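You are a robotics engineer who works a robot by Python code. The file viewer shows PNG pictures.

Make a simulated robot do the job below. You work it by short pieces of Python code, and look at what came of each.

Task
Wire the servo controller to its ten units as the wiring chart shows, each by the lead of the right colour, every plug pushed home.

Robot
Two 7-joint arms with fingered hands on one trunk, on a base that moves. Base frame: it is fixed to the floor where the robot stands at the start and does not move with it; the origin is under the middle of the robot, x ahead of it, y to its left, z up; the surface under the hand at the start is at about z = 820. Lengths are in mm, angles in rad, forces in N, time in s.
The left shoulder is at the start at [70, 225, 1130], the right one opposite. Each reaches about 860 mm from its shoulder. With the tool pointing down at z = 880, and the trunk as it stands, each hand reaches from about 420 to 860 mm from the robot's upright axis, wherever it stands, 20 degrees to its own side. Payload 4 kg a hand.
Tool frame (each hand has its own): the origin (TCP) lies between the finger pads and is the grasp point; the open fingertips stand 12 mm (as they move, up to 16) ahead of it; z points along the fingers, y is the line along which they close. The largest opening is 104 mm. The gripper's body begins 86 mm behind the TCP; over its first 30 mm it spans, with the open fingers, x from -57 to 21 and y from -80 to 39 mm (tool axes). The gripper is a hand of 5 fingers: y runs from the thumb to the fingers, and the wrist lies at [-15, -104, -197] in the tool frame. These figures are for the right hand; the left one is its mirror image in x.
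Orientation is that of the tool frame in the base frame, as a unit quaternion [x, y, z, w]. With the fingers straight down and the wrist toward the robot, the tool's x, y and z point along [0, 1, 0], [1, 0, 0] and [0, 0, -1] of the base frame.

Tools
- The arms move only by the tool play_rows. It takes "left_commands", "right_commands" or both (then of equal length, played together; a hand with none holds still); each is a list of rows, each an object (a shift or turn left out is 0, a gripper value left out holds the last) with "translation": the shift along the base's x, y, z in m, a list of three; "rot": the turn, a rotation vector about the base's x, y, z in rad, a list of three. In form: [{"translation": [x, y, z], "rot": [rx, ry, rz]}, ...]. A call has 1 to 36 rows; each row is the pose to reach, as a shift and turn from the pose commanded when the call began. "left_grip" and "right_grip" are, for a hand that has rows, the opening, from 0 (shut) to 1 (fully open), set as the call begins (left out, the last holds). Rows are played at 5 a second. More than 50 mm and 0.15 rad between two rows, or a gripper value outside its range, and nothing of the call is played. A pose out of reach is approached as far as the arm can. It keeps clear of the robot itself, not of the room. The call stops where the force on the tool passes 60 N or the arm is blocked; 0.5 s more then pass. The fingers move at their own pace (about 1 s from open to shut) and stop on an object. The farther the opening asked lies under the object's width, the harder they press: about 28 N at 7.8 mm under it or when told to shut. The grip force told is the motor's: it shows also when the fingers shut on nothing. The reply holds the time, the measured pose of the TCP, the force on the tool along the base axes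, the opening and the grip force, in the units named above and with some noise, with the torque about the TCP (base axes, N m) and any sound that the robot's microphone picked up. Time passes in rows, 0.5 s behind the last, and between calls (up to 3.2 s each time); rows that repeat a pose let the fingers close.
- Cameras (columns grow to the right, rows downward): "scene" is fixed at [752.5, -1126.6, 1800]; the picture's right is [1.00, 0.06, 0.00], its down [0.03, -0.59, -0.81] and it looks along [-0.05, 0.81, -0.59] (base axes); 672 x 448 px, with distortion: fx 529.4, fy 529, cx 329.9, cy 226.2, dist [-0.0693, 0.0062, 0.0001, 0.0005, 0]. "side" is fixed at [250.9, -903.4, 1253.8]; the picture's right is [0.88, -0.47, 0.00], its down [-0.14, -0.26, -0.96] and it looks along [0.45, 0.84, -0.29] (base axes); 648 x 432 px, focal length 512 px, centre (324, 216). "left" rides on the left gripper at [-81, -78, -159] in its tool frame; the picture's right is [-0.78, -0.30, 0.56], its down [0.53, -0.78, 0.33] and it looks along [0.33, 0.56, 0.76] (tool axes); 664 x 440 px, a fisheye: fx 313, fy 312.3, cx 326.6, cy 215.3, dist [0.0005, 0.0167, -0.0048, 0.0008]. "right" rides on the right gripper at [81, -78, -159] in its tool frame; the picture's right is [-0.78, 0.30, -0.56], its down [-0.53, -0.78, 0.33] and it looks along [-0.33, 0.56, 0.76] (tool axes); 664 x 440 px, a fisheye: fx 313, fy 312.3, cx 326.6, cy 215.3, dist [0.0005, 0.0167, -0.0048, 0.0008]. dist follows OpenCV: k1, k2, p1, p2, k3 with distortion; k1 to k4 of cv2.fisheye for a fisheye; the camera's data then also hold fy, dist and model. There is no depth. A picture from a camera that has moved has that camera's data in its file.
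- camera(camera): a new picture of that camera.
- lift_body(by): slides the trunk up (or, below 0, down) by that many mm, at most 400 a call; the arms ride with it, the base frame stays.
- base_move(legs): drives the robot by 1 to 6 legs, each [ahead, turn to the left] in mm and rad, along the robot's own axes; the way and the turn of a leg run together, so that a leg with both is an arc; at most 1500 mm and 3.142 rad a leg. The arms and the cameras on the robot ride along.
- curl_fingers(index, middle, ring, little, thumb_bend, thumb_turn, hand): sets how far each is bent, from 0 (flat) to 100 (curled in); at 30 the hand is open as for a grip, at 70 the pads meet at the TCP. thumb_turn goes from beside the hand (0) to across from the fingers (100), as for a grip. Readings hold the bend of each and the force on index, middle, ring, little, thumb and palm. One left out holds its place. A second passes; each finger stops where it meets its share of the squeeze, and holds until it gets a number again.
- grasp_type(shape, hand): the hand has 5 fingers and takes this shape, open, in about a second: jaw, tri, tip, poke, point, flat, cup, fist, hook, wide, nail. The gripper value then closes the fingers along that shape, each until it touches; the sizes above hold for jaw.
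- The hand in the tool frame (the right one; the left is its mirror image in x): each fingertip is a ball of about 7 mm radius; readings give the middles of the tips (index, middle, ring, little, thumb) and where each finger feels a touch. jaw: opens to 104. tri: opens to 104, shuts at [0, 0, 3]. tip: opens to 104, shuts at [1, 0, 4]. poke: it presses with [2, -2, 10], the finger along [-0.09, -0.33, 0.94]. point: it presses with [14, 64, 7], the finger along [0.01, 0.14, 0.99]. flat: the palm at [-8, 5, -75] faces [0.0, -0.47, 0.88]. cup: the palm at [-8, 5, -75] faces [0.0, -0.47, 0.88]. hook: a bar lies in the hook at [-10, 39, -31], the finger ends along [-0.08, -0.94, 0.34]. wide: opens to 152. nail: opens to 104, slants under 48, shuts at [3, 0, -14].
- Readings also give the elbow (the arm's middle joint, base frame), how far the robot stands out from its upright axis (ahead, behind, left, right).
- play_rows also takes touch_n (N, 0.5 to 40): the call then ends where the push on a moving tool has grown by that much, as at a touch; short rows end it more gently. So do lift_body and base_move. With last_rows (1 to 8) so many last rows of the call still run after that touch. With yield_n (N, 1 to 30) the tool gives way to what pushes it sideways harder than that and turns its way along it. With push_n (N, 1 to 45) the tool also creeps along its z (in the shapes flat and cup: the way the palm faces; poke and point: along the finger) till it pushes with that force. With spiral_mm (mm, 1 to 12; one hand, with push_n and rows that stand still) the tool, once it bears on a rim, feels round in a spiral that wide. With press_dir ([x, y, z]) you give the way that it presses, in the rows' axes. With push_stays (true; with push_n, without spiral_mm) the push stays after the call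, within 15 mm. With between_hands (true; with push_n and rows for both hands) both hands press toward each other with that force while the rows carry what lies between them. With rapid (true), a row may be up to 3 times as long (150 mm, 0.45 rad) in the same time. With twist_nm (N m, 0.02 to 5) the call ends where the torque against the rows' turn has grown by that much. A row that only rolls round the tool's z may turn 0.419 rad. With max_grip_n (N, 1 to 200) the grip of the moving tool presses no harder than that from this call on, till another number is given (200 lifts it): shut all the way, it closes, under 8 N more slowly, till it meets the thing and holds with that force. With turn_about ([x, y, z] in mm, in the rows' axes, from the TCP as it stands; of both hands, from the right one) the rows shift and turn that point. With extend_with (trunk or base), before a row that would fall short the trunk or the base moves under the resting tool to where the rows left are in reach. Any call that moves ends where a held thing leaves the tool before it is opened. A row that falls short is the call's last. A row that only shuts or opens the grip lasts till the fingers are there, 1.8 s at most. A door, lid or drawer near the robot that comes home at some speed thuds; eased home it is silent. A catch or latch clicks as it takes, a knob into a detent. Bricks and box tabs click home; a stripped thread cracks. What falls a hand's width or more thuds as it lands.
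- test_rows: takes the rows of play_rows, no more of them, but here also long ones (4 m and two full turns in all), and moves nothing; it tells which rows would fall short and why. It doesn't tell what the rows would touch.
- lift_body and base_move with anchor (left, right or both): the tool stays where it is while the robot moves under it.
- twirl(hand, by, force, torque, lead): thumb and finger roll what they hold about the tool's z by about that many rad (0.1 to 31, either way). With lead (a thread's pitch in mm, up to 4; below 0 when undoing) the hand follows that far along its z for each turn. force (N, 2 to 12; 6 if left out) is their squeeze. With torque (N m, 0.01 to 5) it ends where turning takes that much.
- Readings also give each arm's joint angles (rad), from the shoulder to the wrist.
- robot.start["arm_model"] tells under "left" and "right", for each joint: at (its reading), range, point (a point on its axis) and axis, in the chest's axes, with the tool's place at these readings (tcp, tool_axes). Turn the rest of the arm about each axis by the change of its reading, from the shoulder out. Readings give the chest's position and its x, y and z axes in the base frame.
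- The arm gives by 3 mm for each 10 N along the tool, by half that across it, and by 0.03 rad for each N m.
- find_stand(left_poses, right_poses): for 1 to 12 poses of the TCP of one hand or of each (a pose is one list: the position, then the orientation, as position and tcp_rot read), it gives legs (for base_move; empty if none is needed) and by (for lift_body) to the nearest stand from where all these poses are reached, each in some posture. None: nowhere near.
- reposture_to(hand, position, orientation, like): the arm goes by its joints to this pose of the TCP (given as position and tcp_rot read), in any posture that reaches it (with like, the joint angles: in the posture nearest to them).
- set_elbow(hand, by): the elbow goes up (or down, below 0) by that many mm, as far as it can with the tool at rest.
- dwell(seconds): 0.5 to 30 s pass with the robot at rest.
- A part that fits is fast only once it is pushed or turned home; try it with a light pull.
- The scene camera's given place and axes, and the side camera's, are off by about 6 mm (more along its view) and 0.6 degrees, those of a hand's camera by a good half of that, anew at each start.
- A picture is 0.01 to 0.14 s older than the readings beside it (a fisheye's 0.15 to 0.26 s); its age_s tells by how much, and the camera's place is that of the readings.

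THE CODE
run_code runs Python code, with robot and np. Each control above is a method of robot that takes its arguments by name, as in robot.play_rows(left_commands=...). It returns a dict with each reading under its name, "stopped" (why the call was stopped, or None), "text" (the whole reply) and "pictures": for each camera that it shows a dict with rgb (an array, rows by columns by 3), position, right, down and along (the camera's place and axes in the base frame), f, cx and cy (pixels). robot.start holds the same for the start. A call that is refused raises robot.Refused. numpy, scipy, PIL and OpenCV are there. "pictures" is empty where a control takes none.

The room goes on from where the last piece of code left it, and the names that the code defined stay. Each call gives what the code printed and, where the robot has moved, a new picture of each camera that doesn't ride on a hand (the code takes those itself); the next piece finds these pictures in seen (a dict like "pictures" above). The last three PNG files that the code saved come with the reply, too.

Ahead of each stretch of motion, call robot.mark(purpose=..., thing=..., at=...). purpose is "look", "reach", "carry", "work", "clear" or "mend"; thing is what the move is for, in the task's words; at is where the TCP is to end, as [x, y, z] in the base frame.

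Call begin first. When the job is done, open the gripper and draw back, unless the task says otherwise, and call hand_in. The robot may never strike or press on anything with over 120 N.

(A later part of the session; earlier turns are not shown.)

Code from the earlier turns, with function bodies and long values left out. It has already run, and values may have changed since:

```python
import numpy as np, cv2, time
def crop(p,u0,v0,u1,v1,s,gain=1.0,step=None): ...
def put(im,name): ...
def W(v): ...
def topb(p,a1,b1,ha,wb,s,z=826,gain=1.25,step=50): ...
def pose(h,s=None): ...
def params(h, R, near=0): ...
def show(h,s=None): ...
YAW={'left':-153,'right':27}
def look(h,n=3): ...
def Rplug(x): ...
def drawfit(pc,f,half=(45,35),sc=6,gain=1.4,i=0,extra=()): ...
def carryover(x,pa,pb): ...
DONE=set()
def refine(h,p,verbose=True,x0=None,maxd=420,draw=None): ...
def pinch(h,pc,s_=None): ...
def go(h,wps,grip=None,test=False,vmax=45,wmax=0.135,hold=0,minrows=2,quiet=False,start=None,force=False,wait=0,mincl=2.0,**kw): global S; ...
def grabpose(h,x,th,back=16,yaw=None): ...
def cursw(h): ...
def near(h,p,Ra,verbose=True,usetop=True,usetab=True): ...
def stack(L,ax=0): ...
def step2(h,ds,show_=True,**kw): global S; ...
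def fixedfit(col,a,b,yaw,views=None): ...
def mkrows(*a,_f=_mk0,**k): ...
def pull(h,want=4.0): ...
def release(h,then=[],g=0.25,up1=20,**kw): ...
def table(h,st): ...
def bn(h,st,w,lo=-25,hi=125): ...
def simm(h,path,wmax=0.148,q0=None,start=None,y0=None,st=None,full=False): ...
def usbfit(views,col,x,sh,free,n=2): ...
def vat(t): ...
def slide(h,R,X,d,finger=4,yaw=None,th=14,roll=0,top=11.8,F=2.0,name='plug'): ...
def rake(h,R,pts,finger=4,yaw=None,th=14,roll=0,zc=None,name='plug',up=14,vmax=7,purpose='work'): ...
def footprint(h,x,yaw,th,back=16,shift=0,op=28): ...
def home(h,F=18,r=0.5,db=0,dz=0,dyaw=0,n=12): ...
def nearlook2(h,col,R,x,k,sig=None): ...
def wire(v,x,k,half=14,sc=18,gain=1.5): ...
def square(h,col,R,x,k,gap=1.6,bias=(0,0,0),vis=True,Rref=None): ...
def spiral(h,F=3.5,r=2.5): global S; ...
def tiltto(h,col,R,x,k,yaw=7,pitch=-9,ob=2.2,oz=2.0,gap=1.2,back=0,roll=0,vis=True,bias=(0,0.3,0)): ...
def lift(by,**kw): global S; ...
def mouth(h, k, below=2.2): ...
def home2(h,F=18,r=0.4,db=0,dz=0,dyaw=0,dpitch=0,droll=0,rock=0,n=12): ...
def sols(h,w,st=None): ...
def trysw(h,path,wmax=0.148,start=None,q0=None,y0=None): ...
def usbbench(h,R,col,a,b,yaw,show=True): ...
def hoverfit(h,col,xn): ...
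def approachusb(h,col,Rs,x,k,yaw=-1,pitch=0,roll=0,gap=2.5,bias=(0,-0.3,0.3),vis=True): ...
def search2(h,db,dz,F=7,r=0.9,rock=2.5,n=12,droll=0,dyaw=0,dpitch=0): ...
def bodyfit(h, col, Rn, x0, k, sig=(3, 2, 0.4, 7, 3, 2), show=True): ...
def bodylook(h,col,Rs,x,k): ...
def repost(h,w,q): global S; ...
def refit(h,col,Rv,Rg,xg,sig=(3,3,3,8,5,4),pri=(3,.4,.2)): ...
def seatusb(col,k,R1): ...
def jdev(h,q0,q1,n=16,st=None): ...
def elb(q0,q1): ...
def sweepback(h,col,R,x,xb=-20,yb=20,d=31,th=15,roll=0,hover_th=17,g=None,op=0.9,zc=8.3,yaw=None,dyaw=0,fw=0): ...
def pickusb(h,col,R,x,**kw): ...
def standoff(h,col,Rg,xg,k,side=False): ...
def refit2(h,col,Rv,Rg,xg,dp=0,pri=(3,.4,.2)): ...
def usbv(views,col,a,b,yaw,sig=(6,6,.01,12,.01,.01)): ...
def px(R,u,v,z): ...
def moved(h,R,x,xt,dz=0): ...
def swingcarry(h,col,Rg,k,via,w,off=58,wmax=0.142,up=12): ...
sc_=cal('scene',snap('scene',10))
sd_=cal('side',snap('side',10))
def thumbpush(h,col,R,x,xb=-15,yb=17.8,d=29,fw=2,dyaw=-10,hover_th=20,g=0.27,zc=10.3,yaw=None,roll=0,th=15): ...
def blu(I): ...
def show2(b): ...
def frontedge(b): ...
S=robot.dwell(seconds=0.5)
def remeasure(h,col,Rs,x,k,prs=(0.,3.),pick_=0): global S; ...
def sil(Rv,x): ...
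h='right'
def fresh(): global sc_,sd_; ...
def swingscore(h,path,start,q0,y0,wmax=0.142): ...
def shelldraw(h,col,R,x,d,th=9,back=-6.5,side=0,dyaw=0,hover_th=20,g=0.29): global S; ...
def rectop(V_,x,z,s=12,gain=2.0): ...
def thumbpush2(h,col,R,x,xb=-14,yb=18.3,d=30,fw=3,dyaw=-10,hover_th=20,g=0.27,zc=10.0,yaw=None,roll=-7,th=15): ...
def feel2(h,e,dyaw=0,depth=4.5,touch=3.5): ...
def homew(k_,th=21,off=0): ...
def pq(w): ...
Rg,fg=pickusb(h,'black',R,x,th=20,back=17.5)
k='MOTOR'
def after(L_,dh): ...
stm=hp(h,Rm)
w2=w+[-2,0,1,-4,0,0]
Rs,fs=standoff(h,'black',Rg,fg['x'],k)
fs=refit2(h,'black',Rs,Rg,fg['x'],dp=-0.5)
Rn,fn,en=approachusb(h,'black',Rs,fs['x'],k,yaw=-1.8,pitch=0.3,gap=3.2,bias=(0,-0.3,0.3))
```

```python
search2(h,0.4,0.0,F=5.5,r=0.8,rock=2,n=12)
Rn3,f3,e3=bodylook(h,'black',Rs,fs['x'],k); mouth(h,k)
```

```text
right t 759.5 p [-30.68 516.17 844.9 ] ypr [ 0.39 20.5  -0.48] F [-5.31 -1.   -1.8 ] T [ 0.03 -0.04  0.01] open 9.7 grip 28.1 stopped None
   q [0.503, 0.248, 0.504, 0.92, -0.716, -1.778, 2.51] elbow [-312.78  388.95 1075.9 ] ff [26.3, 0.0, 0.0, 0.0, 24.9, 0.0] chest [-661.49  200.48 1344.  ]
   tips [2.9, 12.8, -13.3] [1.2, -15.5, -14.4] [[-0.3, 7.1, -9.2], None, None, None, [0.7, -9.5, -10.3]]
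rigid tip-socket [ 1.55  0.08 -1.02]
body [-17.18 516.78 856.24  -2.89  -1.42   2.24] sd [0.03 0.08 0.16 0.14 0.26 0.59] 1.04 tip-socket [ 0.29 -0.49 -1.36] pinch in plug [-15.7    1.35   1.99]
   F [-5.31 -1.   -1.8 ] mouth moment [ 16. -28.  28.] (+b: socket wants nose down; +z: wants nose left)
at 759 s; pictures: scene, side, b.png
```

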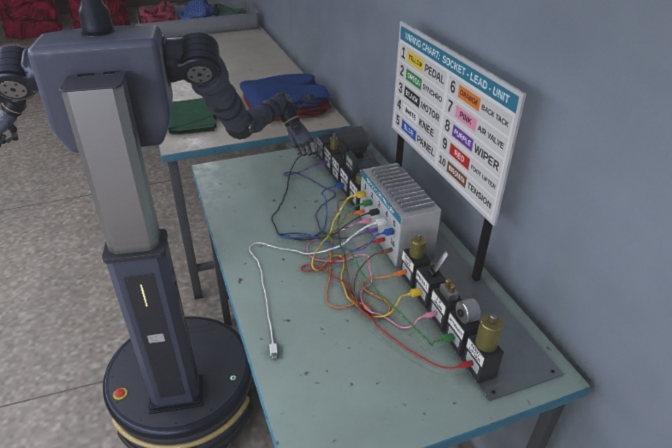

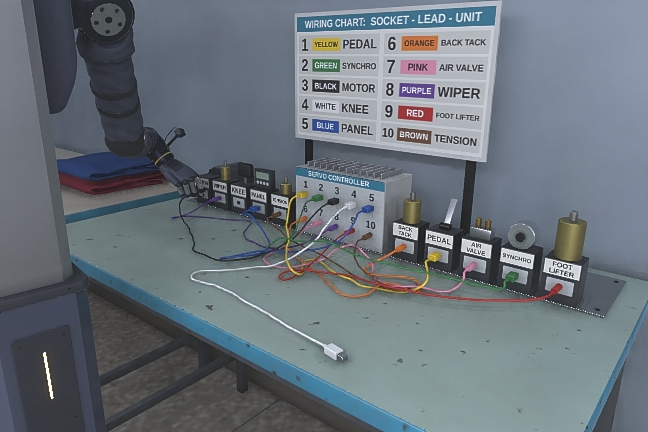

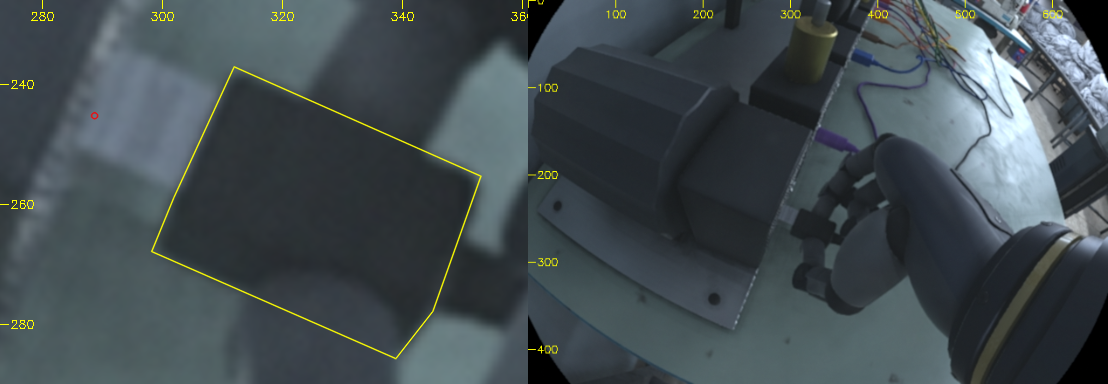

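```python
S=robot.dwell(seconds=1.0); show(h); mouth(h,k)
for i_ in range(2):
    P=look(h,6); Rq=near(h,P,Rs); Rq['S']=P['S']
    x0=carryover(f3['x'],Rn3,Rq); fq,eq=bodyfit(h,'black',Rq,x0,k)
put(crop(Rq,220,170,400,320,6,2.2,20),'a.png')
```

```text
right t 760.5 p [-30.68 516.17 844.9 ] ypr [ 0.39 20.5  -0.48] F [-5.6  -2.19 -2.3 ] T [ 0.   -0.08  0.  ] open 9.7 grip 28.0 stopped None
   q [0.503, 0.248, 0.504, 0.922, -0.716, -1.778, 2.51] elbow [-312.78  388.95 1075.9 ] ff [26.3, 0.1, 0.0, 0.0, 25.0, 0.0] chest [-661.36  200.54 1344.  ]
   F [-5.62 -1.22 -1.86] mouth moment [-11. -58.  23.] (+b: socket wants nose down; +z: wants nose left)
near [ 0.26  0.58 -1.37] [ 0.14 -0.06 -0.06] sd [0.24 0.24 0.26] {'KNEEf': -0.1, 'MOTORf': 0.09, 'MOTORl': 0.34, 'MOTORr': 0.01, 'WIPERf': -0.01, 'WIPERr': -0.08} table 9 0.31
body [-17.46 516.84 856.37  -3.58  -2.97   4.69] sd [0.03 0.08 0.16 0.13 0.24 0.7 ] 0.92 tip-socket [-0.01 -0.57 -1.56] pinch in plug [-15.69   1.23   1.58]
near [ 0.28  0.38 -1.51] [ 0.14 -0.05 -0.06] sd [0.24 0.24 0.31] {'KNEEf': -0.09, 'MOTORf': 0.08, 'MOTORl': 0.2, 'MOTORr': 0.02, 'WIPERf': -0.01, 'WIPERr': -0.09} table 9 0.35
body [-17.52 516.54 856.07  -3.72  -3.12   4.96] sd [0.03 0.08 0.16 0.13 0.26 0.71] 0.9 tip-socket [-0.07 -0.9  -1.89] pinch in plug [-15.67   1.32   1.69]
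at 760 s; pictures: scene, side, a.png
```

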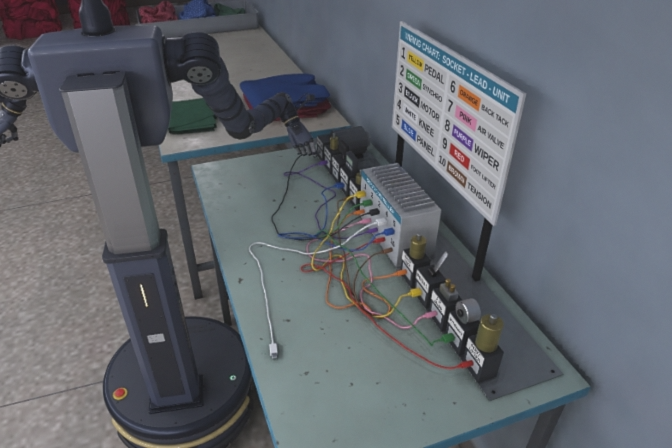

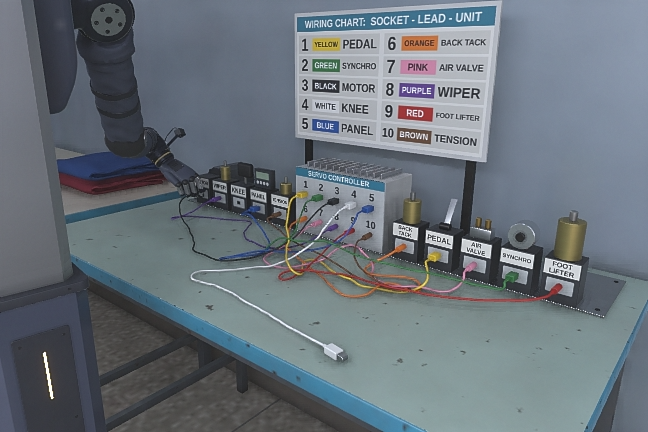

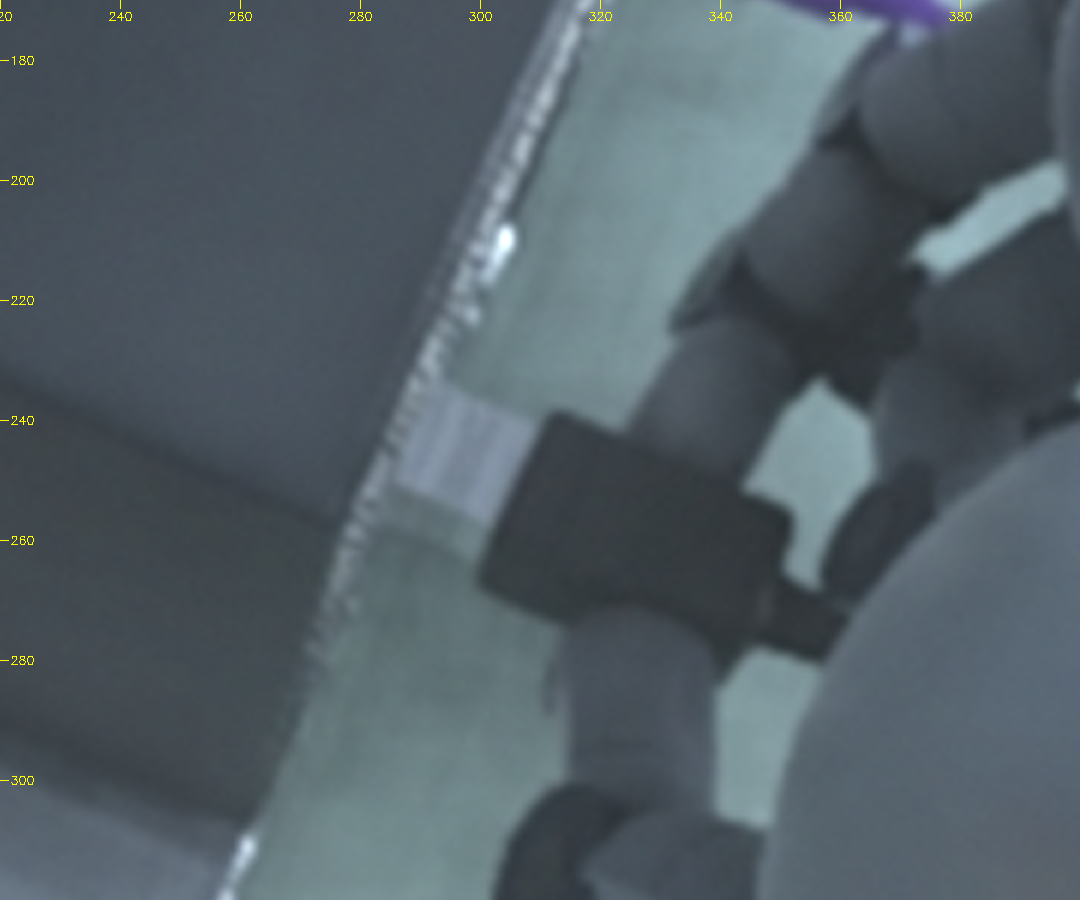

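```python
search2(h,-1.0,-1.5,F=6.5,r=0.5,rock=2,n=11)
Rn3,f3,e3=bodylook(h,'black',Rs,fs['x'],k); mouth(h,k)
```

```text
right t 762.8 p [-30.05 516.88 844.7 ] ypr [ 0.29 20.64 -0.26] F [-6.08 -0.25 -1.1 ] T [-0.05 -0.08 -0.01] open 9.7 grip 28.1 stopped None
   q [0.503, 0.25, 0.51, 0.915, -0.716, -1.768, 2.513] elbow [-311.89  389.01 1074.1 ] ff [26.4, 0.1, 0.0, 0.0, 26.0, 0.0] chest [-661.96  200.68 1344.  ]
   tips [2.9, 12.8, -13.3] [1.2, -15.5, -14.4] [[0.1, 6.7, -9.4], None, None, None, [-0.1, -9.7, -10.7]]
rigid tip-socket [ 3.15 -0.12 -2.93]
body [-15.88 516.8  854.67  -3.45   0.19   1.41] sd [0.03 0.07 0.14 0.12 0.21 0.52] 1.09 tip-socket [ 1.59 -0.59 -2.6 ] pinch in plug [-15.33   1.     2.06]
   F [-6.08 -0.25 -1.1 ] mouth moment [-55. -32. -12.] (+b: socket wants nose down; +z: wants nose left)
at 763 s; pictures: scene, side, b.png
```

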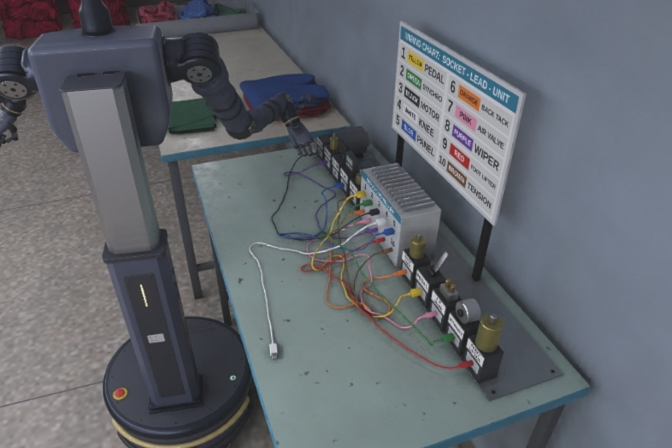

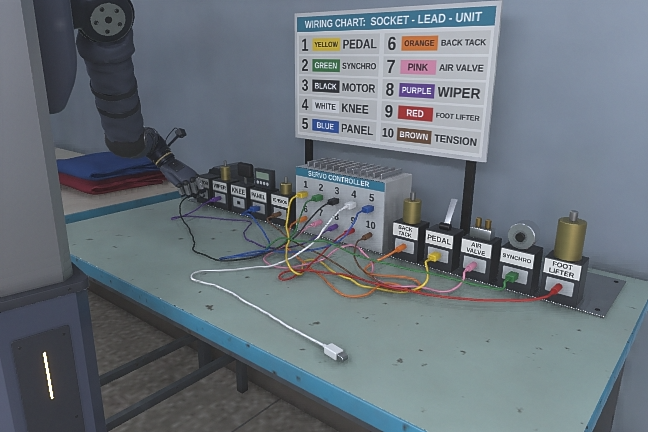

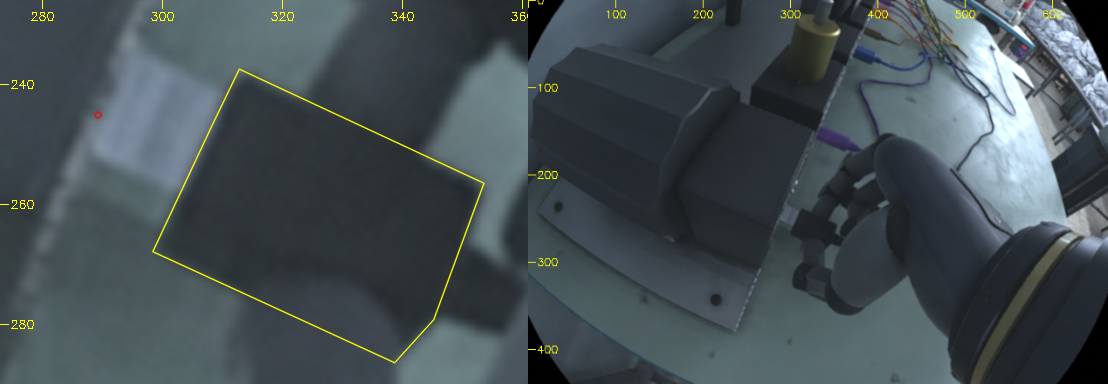

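```python
search2(h,-0.6,-0.9,F=8,r=0.5,rock=2.5,n=11,dyaw=1.5)
Rn3,f3,e3=bodylook(h,'black',Rs,fs['x'],k); mouth(h,k)
```

```text
right t 765.2 p [-29.17 515.64 844.7 ] ypr [ 2.22 20.5  -0.22] F [-6.97  1.76  0.2 ] T [-0.1  -0.04  0.06] open 9.6 grip 27.7 stopped None
   q [0.489, 0.248, 0.504, 0.935, -0.712, -1.759, 2.485] elbow [-314.59  384.18 1072.1 ] ff [25.8, 0.1, 0.0, 0.0, 27.5, 0.0] chest [-663.35  201.49 1341.9 ]
   tips [2.9, 12.8, -13.3] [2.9, -15.5, -14.5] [[-0.6, 7.6, -9.4], None, None, None, [2.8, -9.8, -11.0]]
rigid tip-socket [ 3.58  0.38 -2.99]
body [-15.19 516.61 855.46  -3.57   1.36   3.44] sd [0.02 0.06 0.12 0.12 0.22 0.51] 1.1 tip-socket [ 2.28 -0.8  -1.56] pinch in plug [-14.83   0.92   1.89]
   F [-6.97  1.76  0.2 ] mouth moment [-84.  45.   9.] (+b: socket wants nose down; +z: wants nose left)
at 765 s; pictures: scene, side, b.png
```

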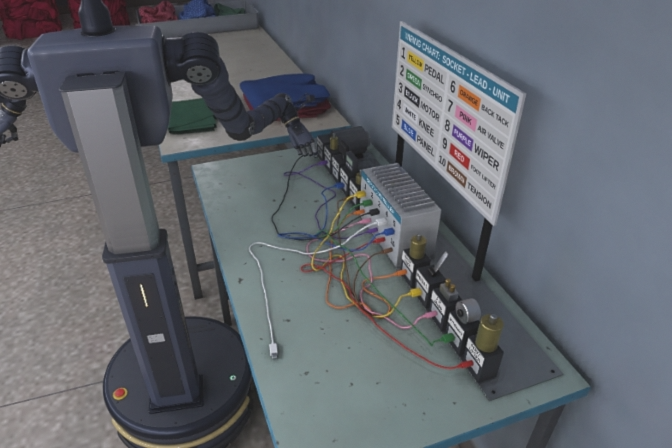

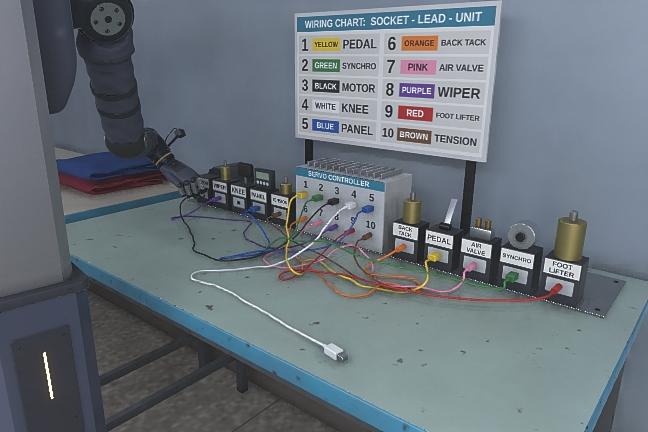

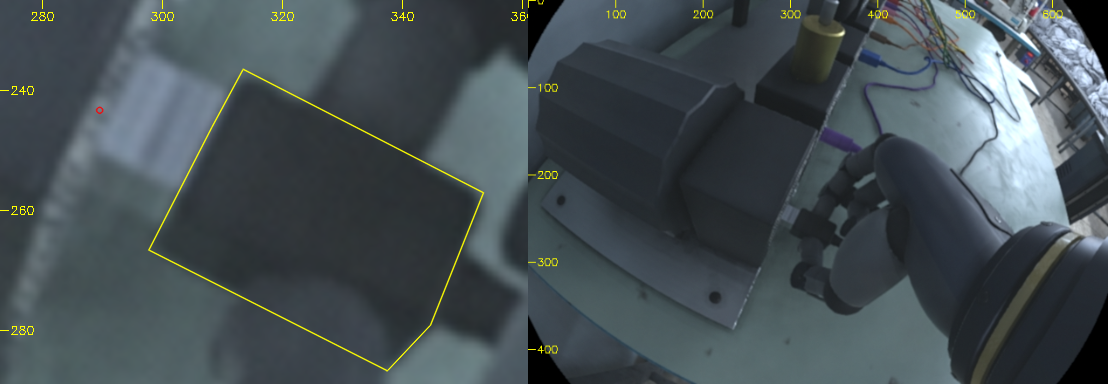

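```python
ok=home2(h,F=16,r=0.3,db=0.0,dz=0.0,dyaw=0,droll=-3,rock=1.5,n=13); print('snap',ok)
Rn4,f4,e4=bodylook(h,'black',Rs,fs['x'],k); mouth(h,k)
```

```text
right t 768.0 p [-23.54 515.86 842.3 ] ypr [ 1.71 20.32 -3.66] F [-15.69   0.14   0.2 ] T [-0.06 -0.12  0.  ] open 9.6 grip 28.0 stopped None
   q [0.546, 0.279, 0.485, 0.808, -0.738, -1.756, 2.51] elbow [-303.6   398.31 1083.3 ] ff [27.6, 0.1, 0.0, 0.0, 27.7, 0.0] chest [-664.49  200.34 1343.4 ]
   tips [2.9, 12.8, -13.3] [2.7, -14.2, -15.4] [[0.9, 7.1, -9.4], None, None, None, [2.3, -10.6, -11.4]]
snap False
rigid tip-socket [ 9.14  0.33 -3.34]
body [-10.33 515.88 854.83  -3.61   0.63  -1.21] sd [0.03 0.08 0.15 0.14 0.2  0.47] 1.11 tip-socket [ 7.14 -1.54 -2.35] pinch in plug [-14.37   1.14   2.52]
   F [-14.93   0.08  -0.3 ] mouth moment [-63.  51. -24.] (+b: socket wants nose down; +z: wants nose left)
at 768 s; pictures: scene, side, b.png
```

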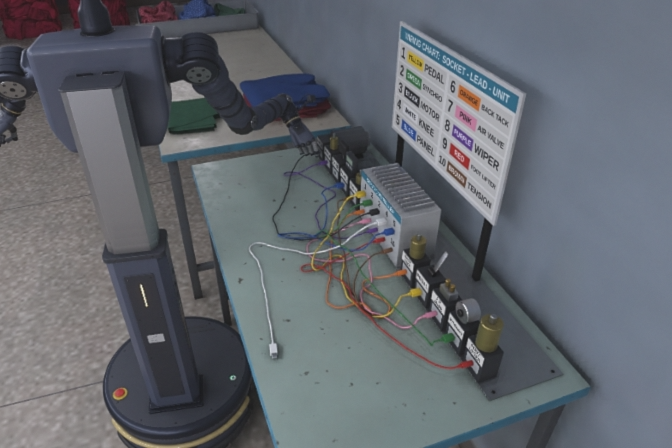

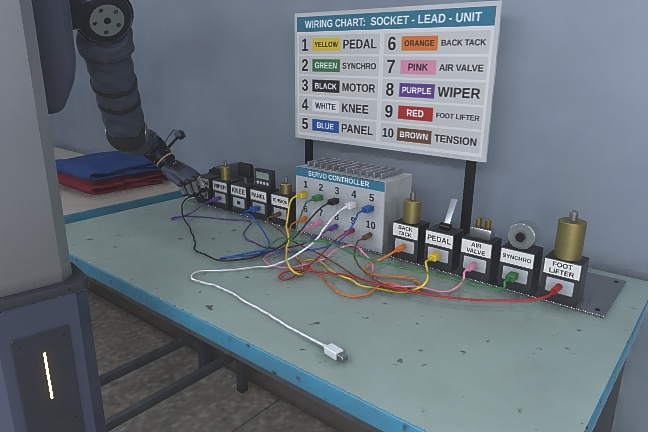

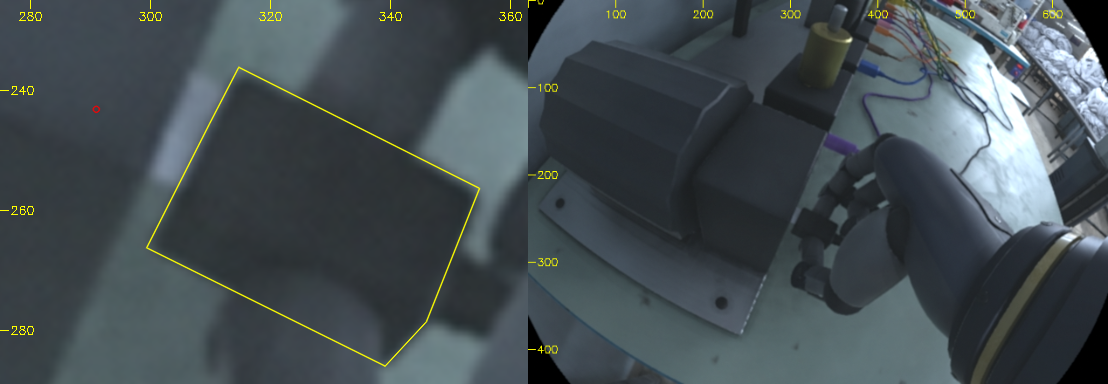

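```python
ok=home2(h,F=19,r=0.35,db=-0.4,dz=0.6,dyaw=0,dpitch=-0.7,droll=-2.5,rock=1.5,n=13); print('snap',ok)
Rn4,f4,e4=bodylook(h,'black',Rs,fs['x'],k); mouth(h,k)
```

```text
right t 770.8 p [-19.08 514.83 845.  ] ypr [ 1.97 19.41 -5.64] F [-18.85   1.15  -0.5 ] T [ 0.03 -0.2   0.05] open 9.3 grip 28.2 stopped None
   q [0.583, 0.302, 0.475, 0.728, -0.749, -1.752, 2.506] elbow [-294.92  403.64 1091.  ] ff [26.3, 0.0, 0.0, 0.0, 28.0, 0.1] chest [-664.8   200.37 1343.4 ]
   tips [2.9, 12.8, -13.3] [1.0, -13.6, -14.4] [[0.8, 8.0, -10.0], None, None, None, [3.6, -9.3, -10.7]]
   >> heard: snap
snap True
rigid tip-socket [14.27 -0.22 -2.97]
body [ -6.76 515.2  854.5   -1.14  -2.75  -3.21] sd [0.06 0.15 0.22 0.37 0.55 0.76] 0.93 tip-socket [10.72 -1.7  -3.38] pinch in plug [-13.46   1.45   2.09]
   F [-17.83  -0.21  -0.37] mouth moment [24.  3. 23.] (+b: socket wants nose down; +z: wants nose left)
at 771 s; pictures: scene, side, b.png
```

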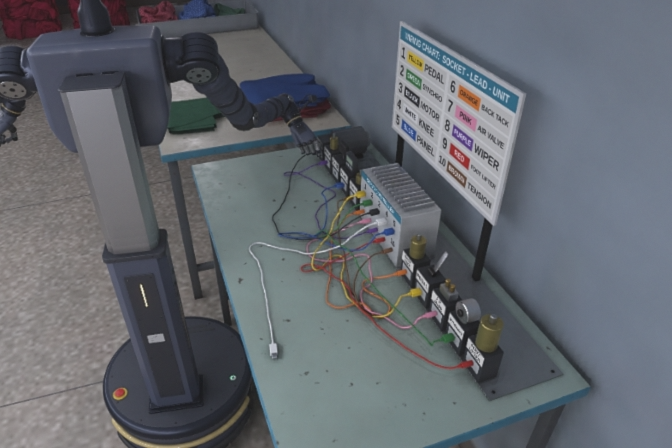

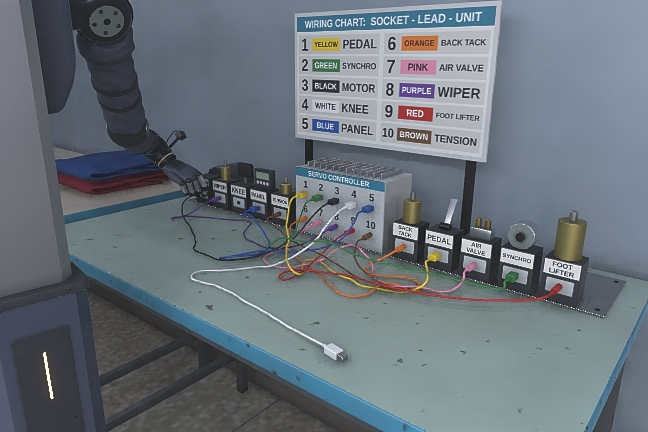

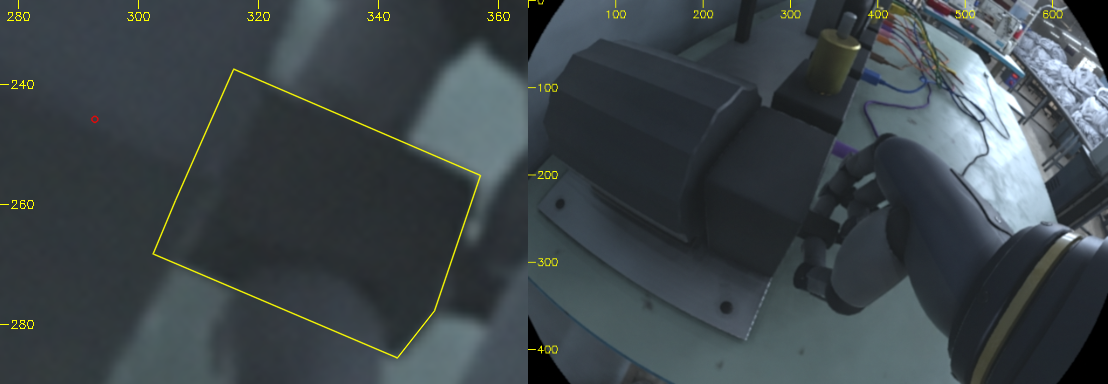

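```python
pull(h,4.4)
Rn5,f5,e5=bodylook(h,'black',Rs,fs['x'],k)
fresh(); fW=fixedfit('white',-408,-324.6,261); xW=fW['x'].copy(); xW[3]-=360
put(topb(sc_,20,620,500,1120,1.2,z=824,gain=1.3),'a.png')
p_,R_=pose(h); e_=params(h,R_,YAW[h]); up=-R_[:,2]; up[0]=0; up/=np.linalg.norm(up)
pre=[np.r_[p_+up*20+[-3,0,0],e_],np.r_[p_+up*45+[-22,0,0],e_],np.array([-115,490,920,5,20,0.])]
wW=grabpose(h,xW,20,17)+[0,0,30,0,0,0]; print(wW)
for via in ([[-130,250,940,-20,20,0],[-200,0,960,-50,20,0],[-330,-220,910,-82,20,0]],[[-150,250,960,-15,20,-5],[-230,0,960,-45,20,-5],[-340,-220,910,-80,20,0]]):
    via=[np.array(v,float) for v in via]; o_,Pm=trysw(h,pre+via+[wW],wmax=0.135); print([round(v[2]) for v in o_[::3]])
```

```text
right t 773.0 p [-20.01 513.93 844.8 ] ypr [ 2.12 19.69 -5.5 ] F [ 3.16  1.05 -2.1 ] T [-0.04  0.05  0.04] open 8.6 grip 27.6 stopped None
   q [0.56, 0.286, 0.475, 0.778, -0.756, -1.77, 2.501] elbow [-301.47  400.77 1085.7 ] ff [24.6, 0.0, 0.0, 0.1, 27.5, 0.0] chest [-659.95  200.8  1343.5 ]
   tips [2.9, 12.8, -13.3] [2.9, -15.0, -15.5] [[0.4, 7.2, -10.2], None, None, None, [4.2, -9.8, -10.8]]
pull: force -17.8 -> 3.1 moved [-0.93 -0.91 -0.2 ]
rigid tip-socket [12.36 -0.53 -2.93]
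body [ -6.96 515.56 855.11  -1.12  -1.66  -2.4 ] sd [0.05 0.15 0.21 0.34 0.46 0.75] 1.05 tip-socket [10.52 -1.34 -2.55] pinch in plug [-14.48   1.51   2.33]
white [-408.19 -324.71  825.57  261.21] 0.34 43
[-407.1  -309.85  844.02  -98.79   20.      0.  ]
26 [0.57 0.25 0.04 0.34 1.85 0.   0.54] err 14 end [-0.58  0.12  2.53  0.91 -0.48 -1.57  2.29] clr (13.0, 'tipT', 'MOTOR') dq 0.27 every row is in reach
[1084, 1034, 1022, 1017, 1014, 1014, 1020, 1038, 1072]
25 [0.55 0.16 0.12 0.26 1.73 0.   0.55] err 16 end [-0.6   0.09  2.45  0.91 -0.4  -1.59  2.32] clr (13.2, 'tipT', 'MOTOR') dq 0.29 right hand would fall short: row 19 (row 19: joint 1 at its end (1 is at the shoulder); short by 32.0 mm and 0.07 rad; another posture of the arm reac
[1084, 1033, 1025, 1019, 1019, 1022, 1029, 1050, 1082]
at 773 s; pictures: scene, side, b.png, a.png
```

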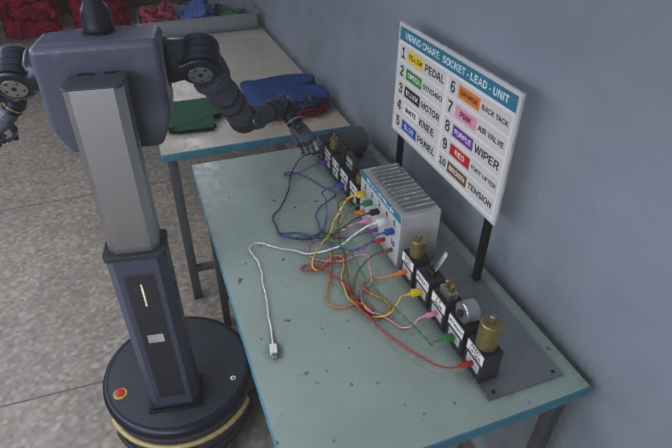

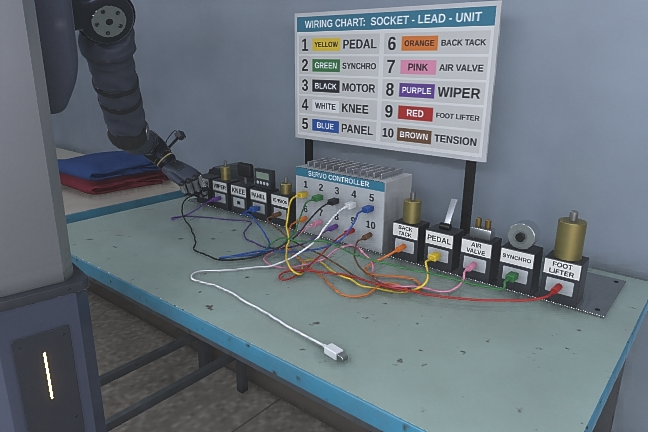

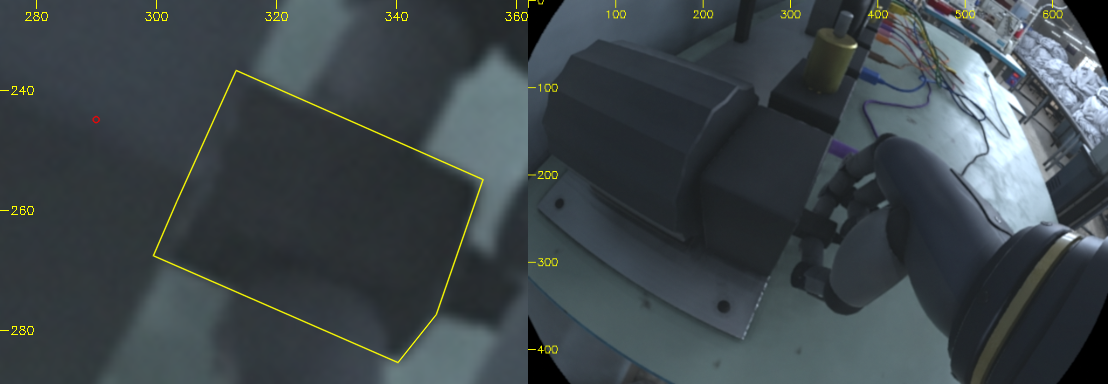

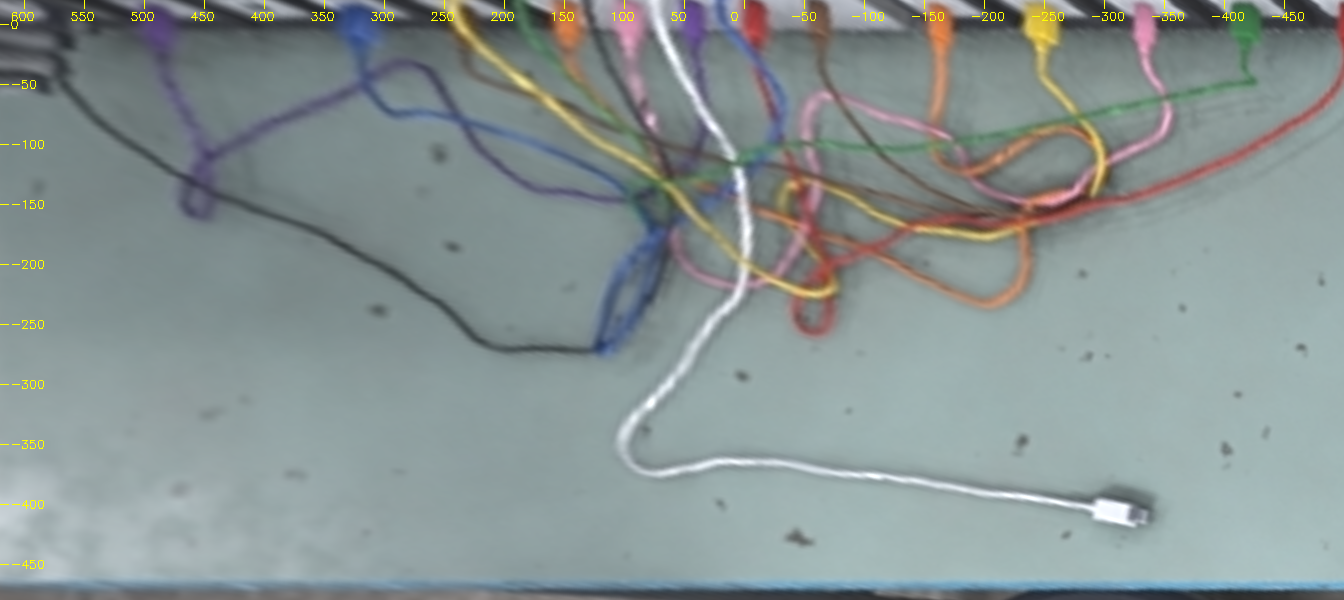

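```python
DONE.add('MOTOR')
pre[-1]=np.array([-112,490,915,10,24,0.])
robot.mark(purpose='clear',thing='black plug in MOTOR',at=W(pre[-1][:3]).tolist())
release(h,then=[pre[-1]],g=0.29,hold=1)
P=look(h,6); R1=refine(h,P); R1['h']=h; f_=seatusb('black','MOTOR',R1)
put(stack([drawfit(R1,f_,(60,40),5,gain=2.2),crop(R1,0,0,664,440,1,1.3,100)],1),'a.png')
for via in ([[-125,250,945,-18,36,0],[-190,0,965,-50,38,0],[-320,-220,915,-82,28,0]],
            [[-125,250,945,-12,36,5],[-185,0,965,-42,38,8],[-320,-230,915,-80,28,5]],
            [[-125,250,945,-22,36,-5],[-195,0,965,-58,38,-8],[-330,-220,915,-86,28,-4]]):
    via=[np.array(v,float) for v in via]; o_,Pm=trysw(h,via+[wW,wW-[0,0,34,0,0,0]],wmax=0.135); print([round(v[2]) for v in o_[::3]])
```

```text
right t 776.2 p [-118.48  488.46  916.3 ] ypr [ 9.87 24.01 -0.22] F [-0.12 -0.28  0.2 ] T [ 0.    0.03 -0.02] open 31.1 grip 0.1 stopped None
   q [0.215, 0.047, 0.401, 1.63, -0.834, -2.0, 2.258] elbow [-392.35  319.95 1026.7 ] ff [0.1, 0.1, 0.1, 0.0, 0.0, 0.1] chest [-660.34  199.88 1343.6 ]
refine n 264 ['KNEE', 'MOTOR', 'PANEL', 'TENSION', 'WIPER'] [ 1.87 -0.09 -0.28] [ 0.15 -0.09  0.02] sd [0.36 0.32 0.38] med 0.11 bias [-0.02 -0.03]
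seat black MOTOR gap 0.72 [-0.67  1.08  0.11] 1.72
23 [0.45 0.18 0.4  0.32 1.93 0.   0.5 ] err 3 end [-0.7   0.05  2.15  0.74 -0.12 -1.5   2.51] clr (115.0, 'tipT', 'MOTOR') dq 0.25 right hand would fall short: row 12, 13, 14, 15, 16, 17, 18, 19, 20, 21, 22, 23 (row 12: the arm would meet the robot's body; short by 41.0 mm and 0.0
[1023, 1013, 1017, 1027, 1039, 1052, 1073, 1099]
24 [0.37 0.09 0.59 0.22 2.02 0.01 0.42] err 0 end [-0.77  0.02  1.96  0.74  0.07 -1.5   2.58] clr (115.1, 'tipT', 'MOTOR') dq 0.26 right hand would fall short: row 16, 17, 18, 19, 20, 21, 22, 23, 24 (row 16: the arm would meet the robot's body; short by 39.0 mm and 0.105 rad; anot
[1022, 1013, 1024, 1044, 1063, 1078, 1091, 1114]
23 [0.52 0.24 0.17 0.45 1.79 0.   0.59] err 5 end [-0.63  0.11  2.39  0.74 -0.36 -1.48  2.41] clr (112.0, 'thIP', 'PANEL') dq 0.24 every row is in reach
[1023, 1015, 1014, 1015, 1018, 1028, 1052, 1086]
at 776 s; pictures: scene, side, a.png
```

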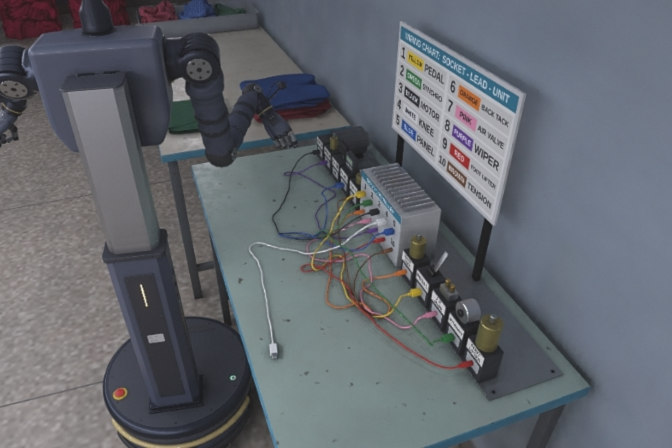

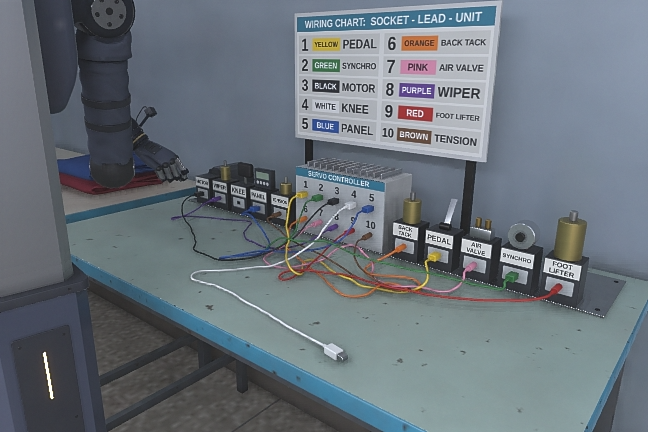

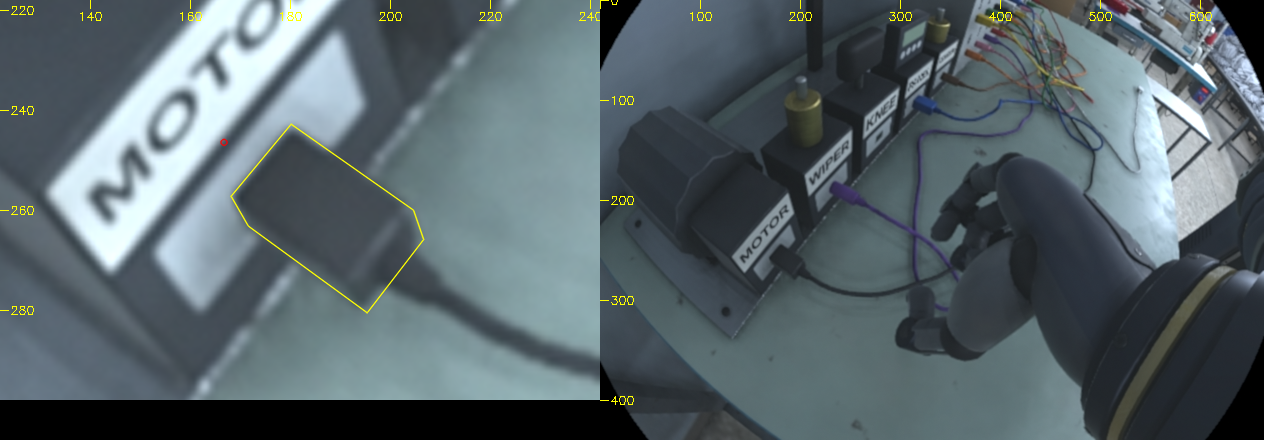

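```python
def testlong(h,path,**kw):
    rows,Pm=mkrows(h,path,YAW[h],**kw); idx=np.unique(np.round(np.linspace(0,len(rows)-1,min(36,len(rows)))).astype(int))
    print(len(rows),robot.test_rows(**{h+'_commands':[rows[i] for i in idx]})['text'].split('\n')[0][:260])
wKn=homew('KNEE',off=58)
for via in ([[-125,250,945,-22,36,-5],[-195,0,965,-58,38,-8],[-330,-220,915,-86,28,-4]],
            [[-120,250,945,-24,32,-5],[-185,0,960,-60,32,-8],[-320,-220,910,-88,26,-4]],
            [[-115,250,945,-22,30,-3],[-175,10,960,-55,30,-4],[-300,-210,915,-84,24,-2]]):
    via=[np.array(v,float) for v in via]; trysw(h,via+[wW,wW-[0,0,34,0,0,0]],wmax=0.135)
    testlong(h,via+[wW,wW-[0,0,34,0,0,0],wW]+via[::-1]+[wKn+[-25,-10,25,0,0,0],wKn,wKn+[58,0,0,0,0,0]],wmax=0.135)
```

```text
23 [0.52 0.24 0.17 0.45 1.79 0.   0.59] err 5 end [-0.63  0.11  2.39  0.74 -0.36 -1.48  2.41] clr (112.0, 'thIP', 'PANEL') dq 0.24 every row is in reach
45 every row is in reach
23 [0.55 0.28 0.05 0.5  1.77 0.   0.64] err 6 end [-0.6   0.15  2.51  0.74 -0.48 -1.46  2.36] clr (102.6, 'thIP', 'TENSIONtop') dq 0.22 every row is in reach
45 every row is in reach
24 [0.54 0.29 0.09 0.45 1.84 0.   0.62] err 6 end [-0.61  0.13  2.47  0.74 -0.44 -1.47  2.38] clr (98.0, 'thIP', 'TENSIONtop') dq 0.21 every row is in reach
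45 every row is in reach
at 776 s; pictures: scene, side
```

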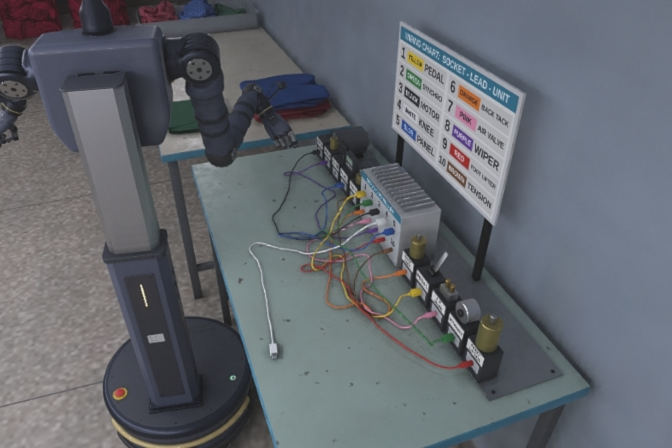

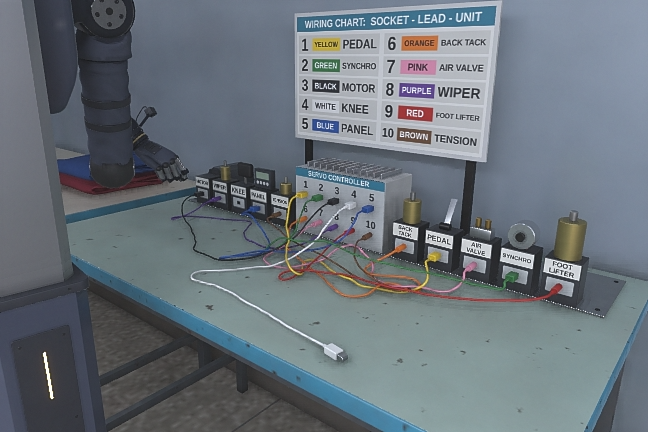

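```python
viaW=[np.array(v,float) for v in [[-122,250,948,-23,33,-5],[-190,0,965,-59,34,-8],[-325,-220,912,-87,27,-4]]]
robot.mark(purpose='reach',thing='second white plug',at=W(wW[:3]).tolist())
go(h,viaW+[wW],wmax=0.135,hold=3,vmax=42); print(cursw(h)[0])
R,f=hoverfit(h,'white',xW)
```

```text
right t 781.6 p [-400.86 -307.9   844.9 ] ypr [-98.94  20.04   0.16] F [0.12 0.28 0.7 ] T [ 0.03 -0.01  0.03] open 31.1 grip 0.0 stopped None
   q [-0.578, 0.126, 2.515, 0.911, -0.471, -1.58, 2.299] elbow [-404.72   38.63 1077.6 ] ff [0.1, 0.1, 0.0, 0.1, 0.1, 0.0] chest [-660.3   199.97 1343.4 ]
14
white [-416.66 -325.19  825.57 -119.02] 1.52 38
white [-414.4  -323.57  825.57 -115.36] 10.78 1850
white [-410.35 -325.99  825.57  -99.37] 4.68 1916
at 782 s; pictures: scene, side, a.png
```

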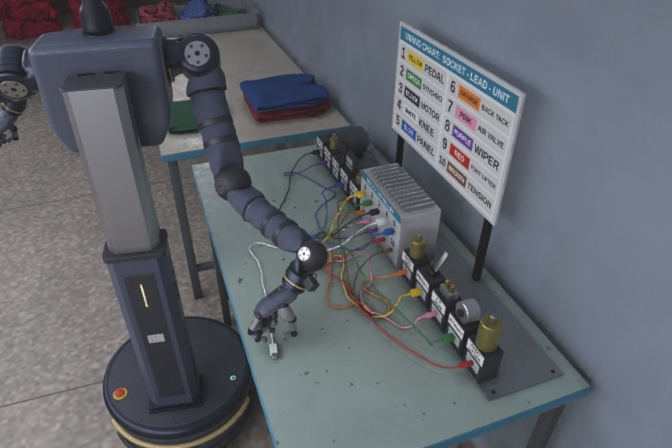

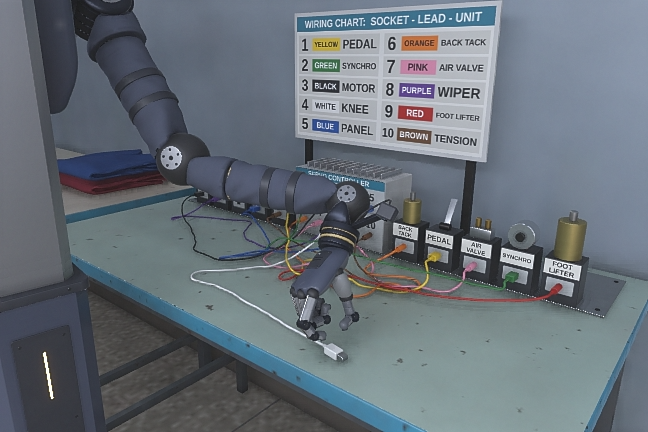

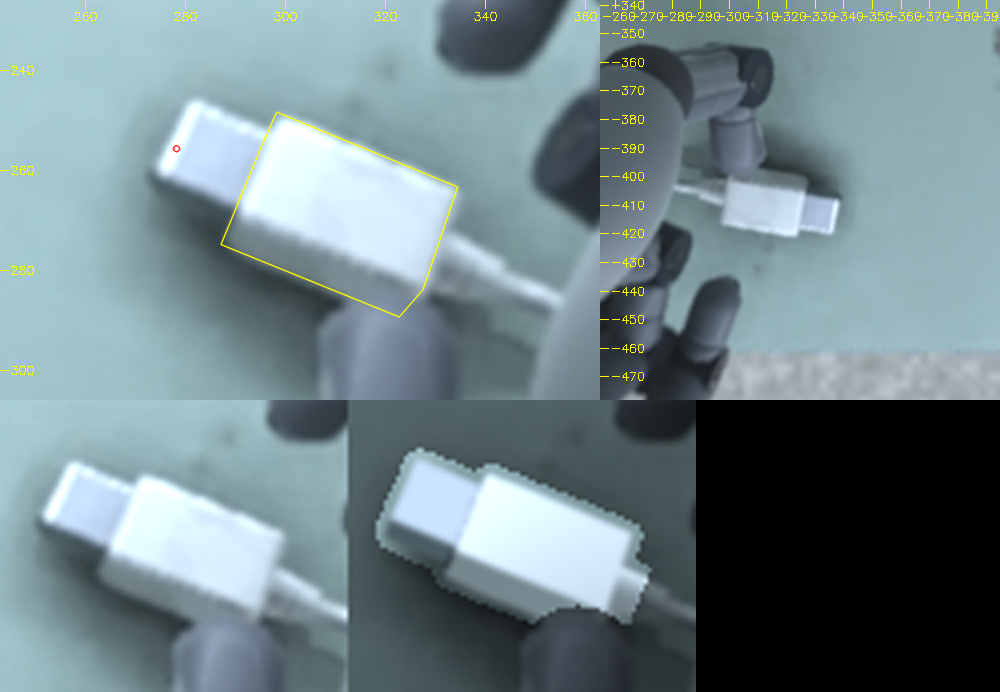

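```python
f=usbbench(h,R,'white',*f['x'][[0,1,3]]); x=f['x'].copy()
Rg,fg=pickusb(h,'white',R,x,th=21,back=18.3)
print(S[h+'_fingertips'][0],S[h+'_fingertips'][4],S.get(h+'_touch'),S[h+'_grip_force'])
```

```text
white [-410.36 -326.02  825.57  -99.37] 4.74 1917
grab [-408.96 -310.14  814.06  -99.37   21.      0.  ] [(249.3, 'wrist', 'BACKtop'), (253.6, 'wrist', 'PEDAL')]
   >> stopped in row 9 (right hand): the force on the tool changed by as much as was asked; the commanded pose now lies on the row's line, as far along as the tool got
   at [-408.89 -309.93  814.7 ] tips [1.7, 23.2, -14.2] [1.3, -22.8, -15.6] [None, None, None, None, [-1.8, -25.9, -7.1]]
right t 787.2 p [-409.92 -310.57  814.3 ] ypr [-99.37  21.    -0.05] F [-0.42  1.05  4.4 ] T [ 0.02 -0.01  0.02] open 9.9 grip 28.3 stopped None
   q [-0.648, 0.082, 2.32, 0.764, -0.293, -1.503, 2.45] elbow [-418.79   25.16 1090.4 ] ff [26.2, 0.0, 0.1, 0.0, 26.0, 0.0] chest [-660.68  200.35 1343.3 ]
   tips [3.9, 12.1, -12.8] [2.8, -15.4, -13.7] [[-1.0, 6.3, -8.5], None, None, None, [-0.1, -10.3, -9.2]]
held [-409.86 -324.92  825.57  -99.41   -0.      0.  ] 0.4 27 dz -2.8 pinch in plug [-15.69   0.87   2.  ]
photo [-410.42 -325.71  825.57  -99.79   -0.      0.  ] 5.68 pinch in plug [-16.57   1.17   2.  ]
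photo [-410.44 -325.77  825.57  -99.7     0.      0.  ] 5.7 pinch in plug [-16.64   1.22   2.  ]
[3.9, 12.1, -12.8] [2.8, -15.4, -13.7] [[-1.0, 6.3, -8.5], None, None, None, [-0.1, -10.3, -9.2]] 28.3
at 787 s; pictures: scene, side, a.png
```

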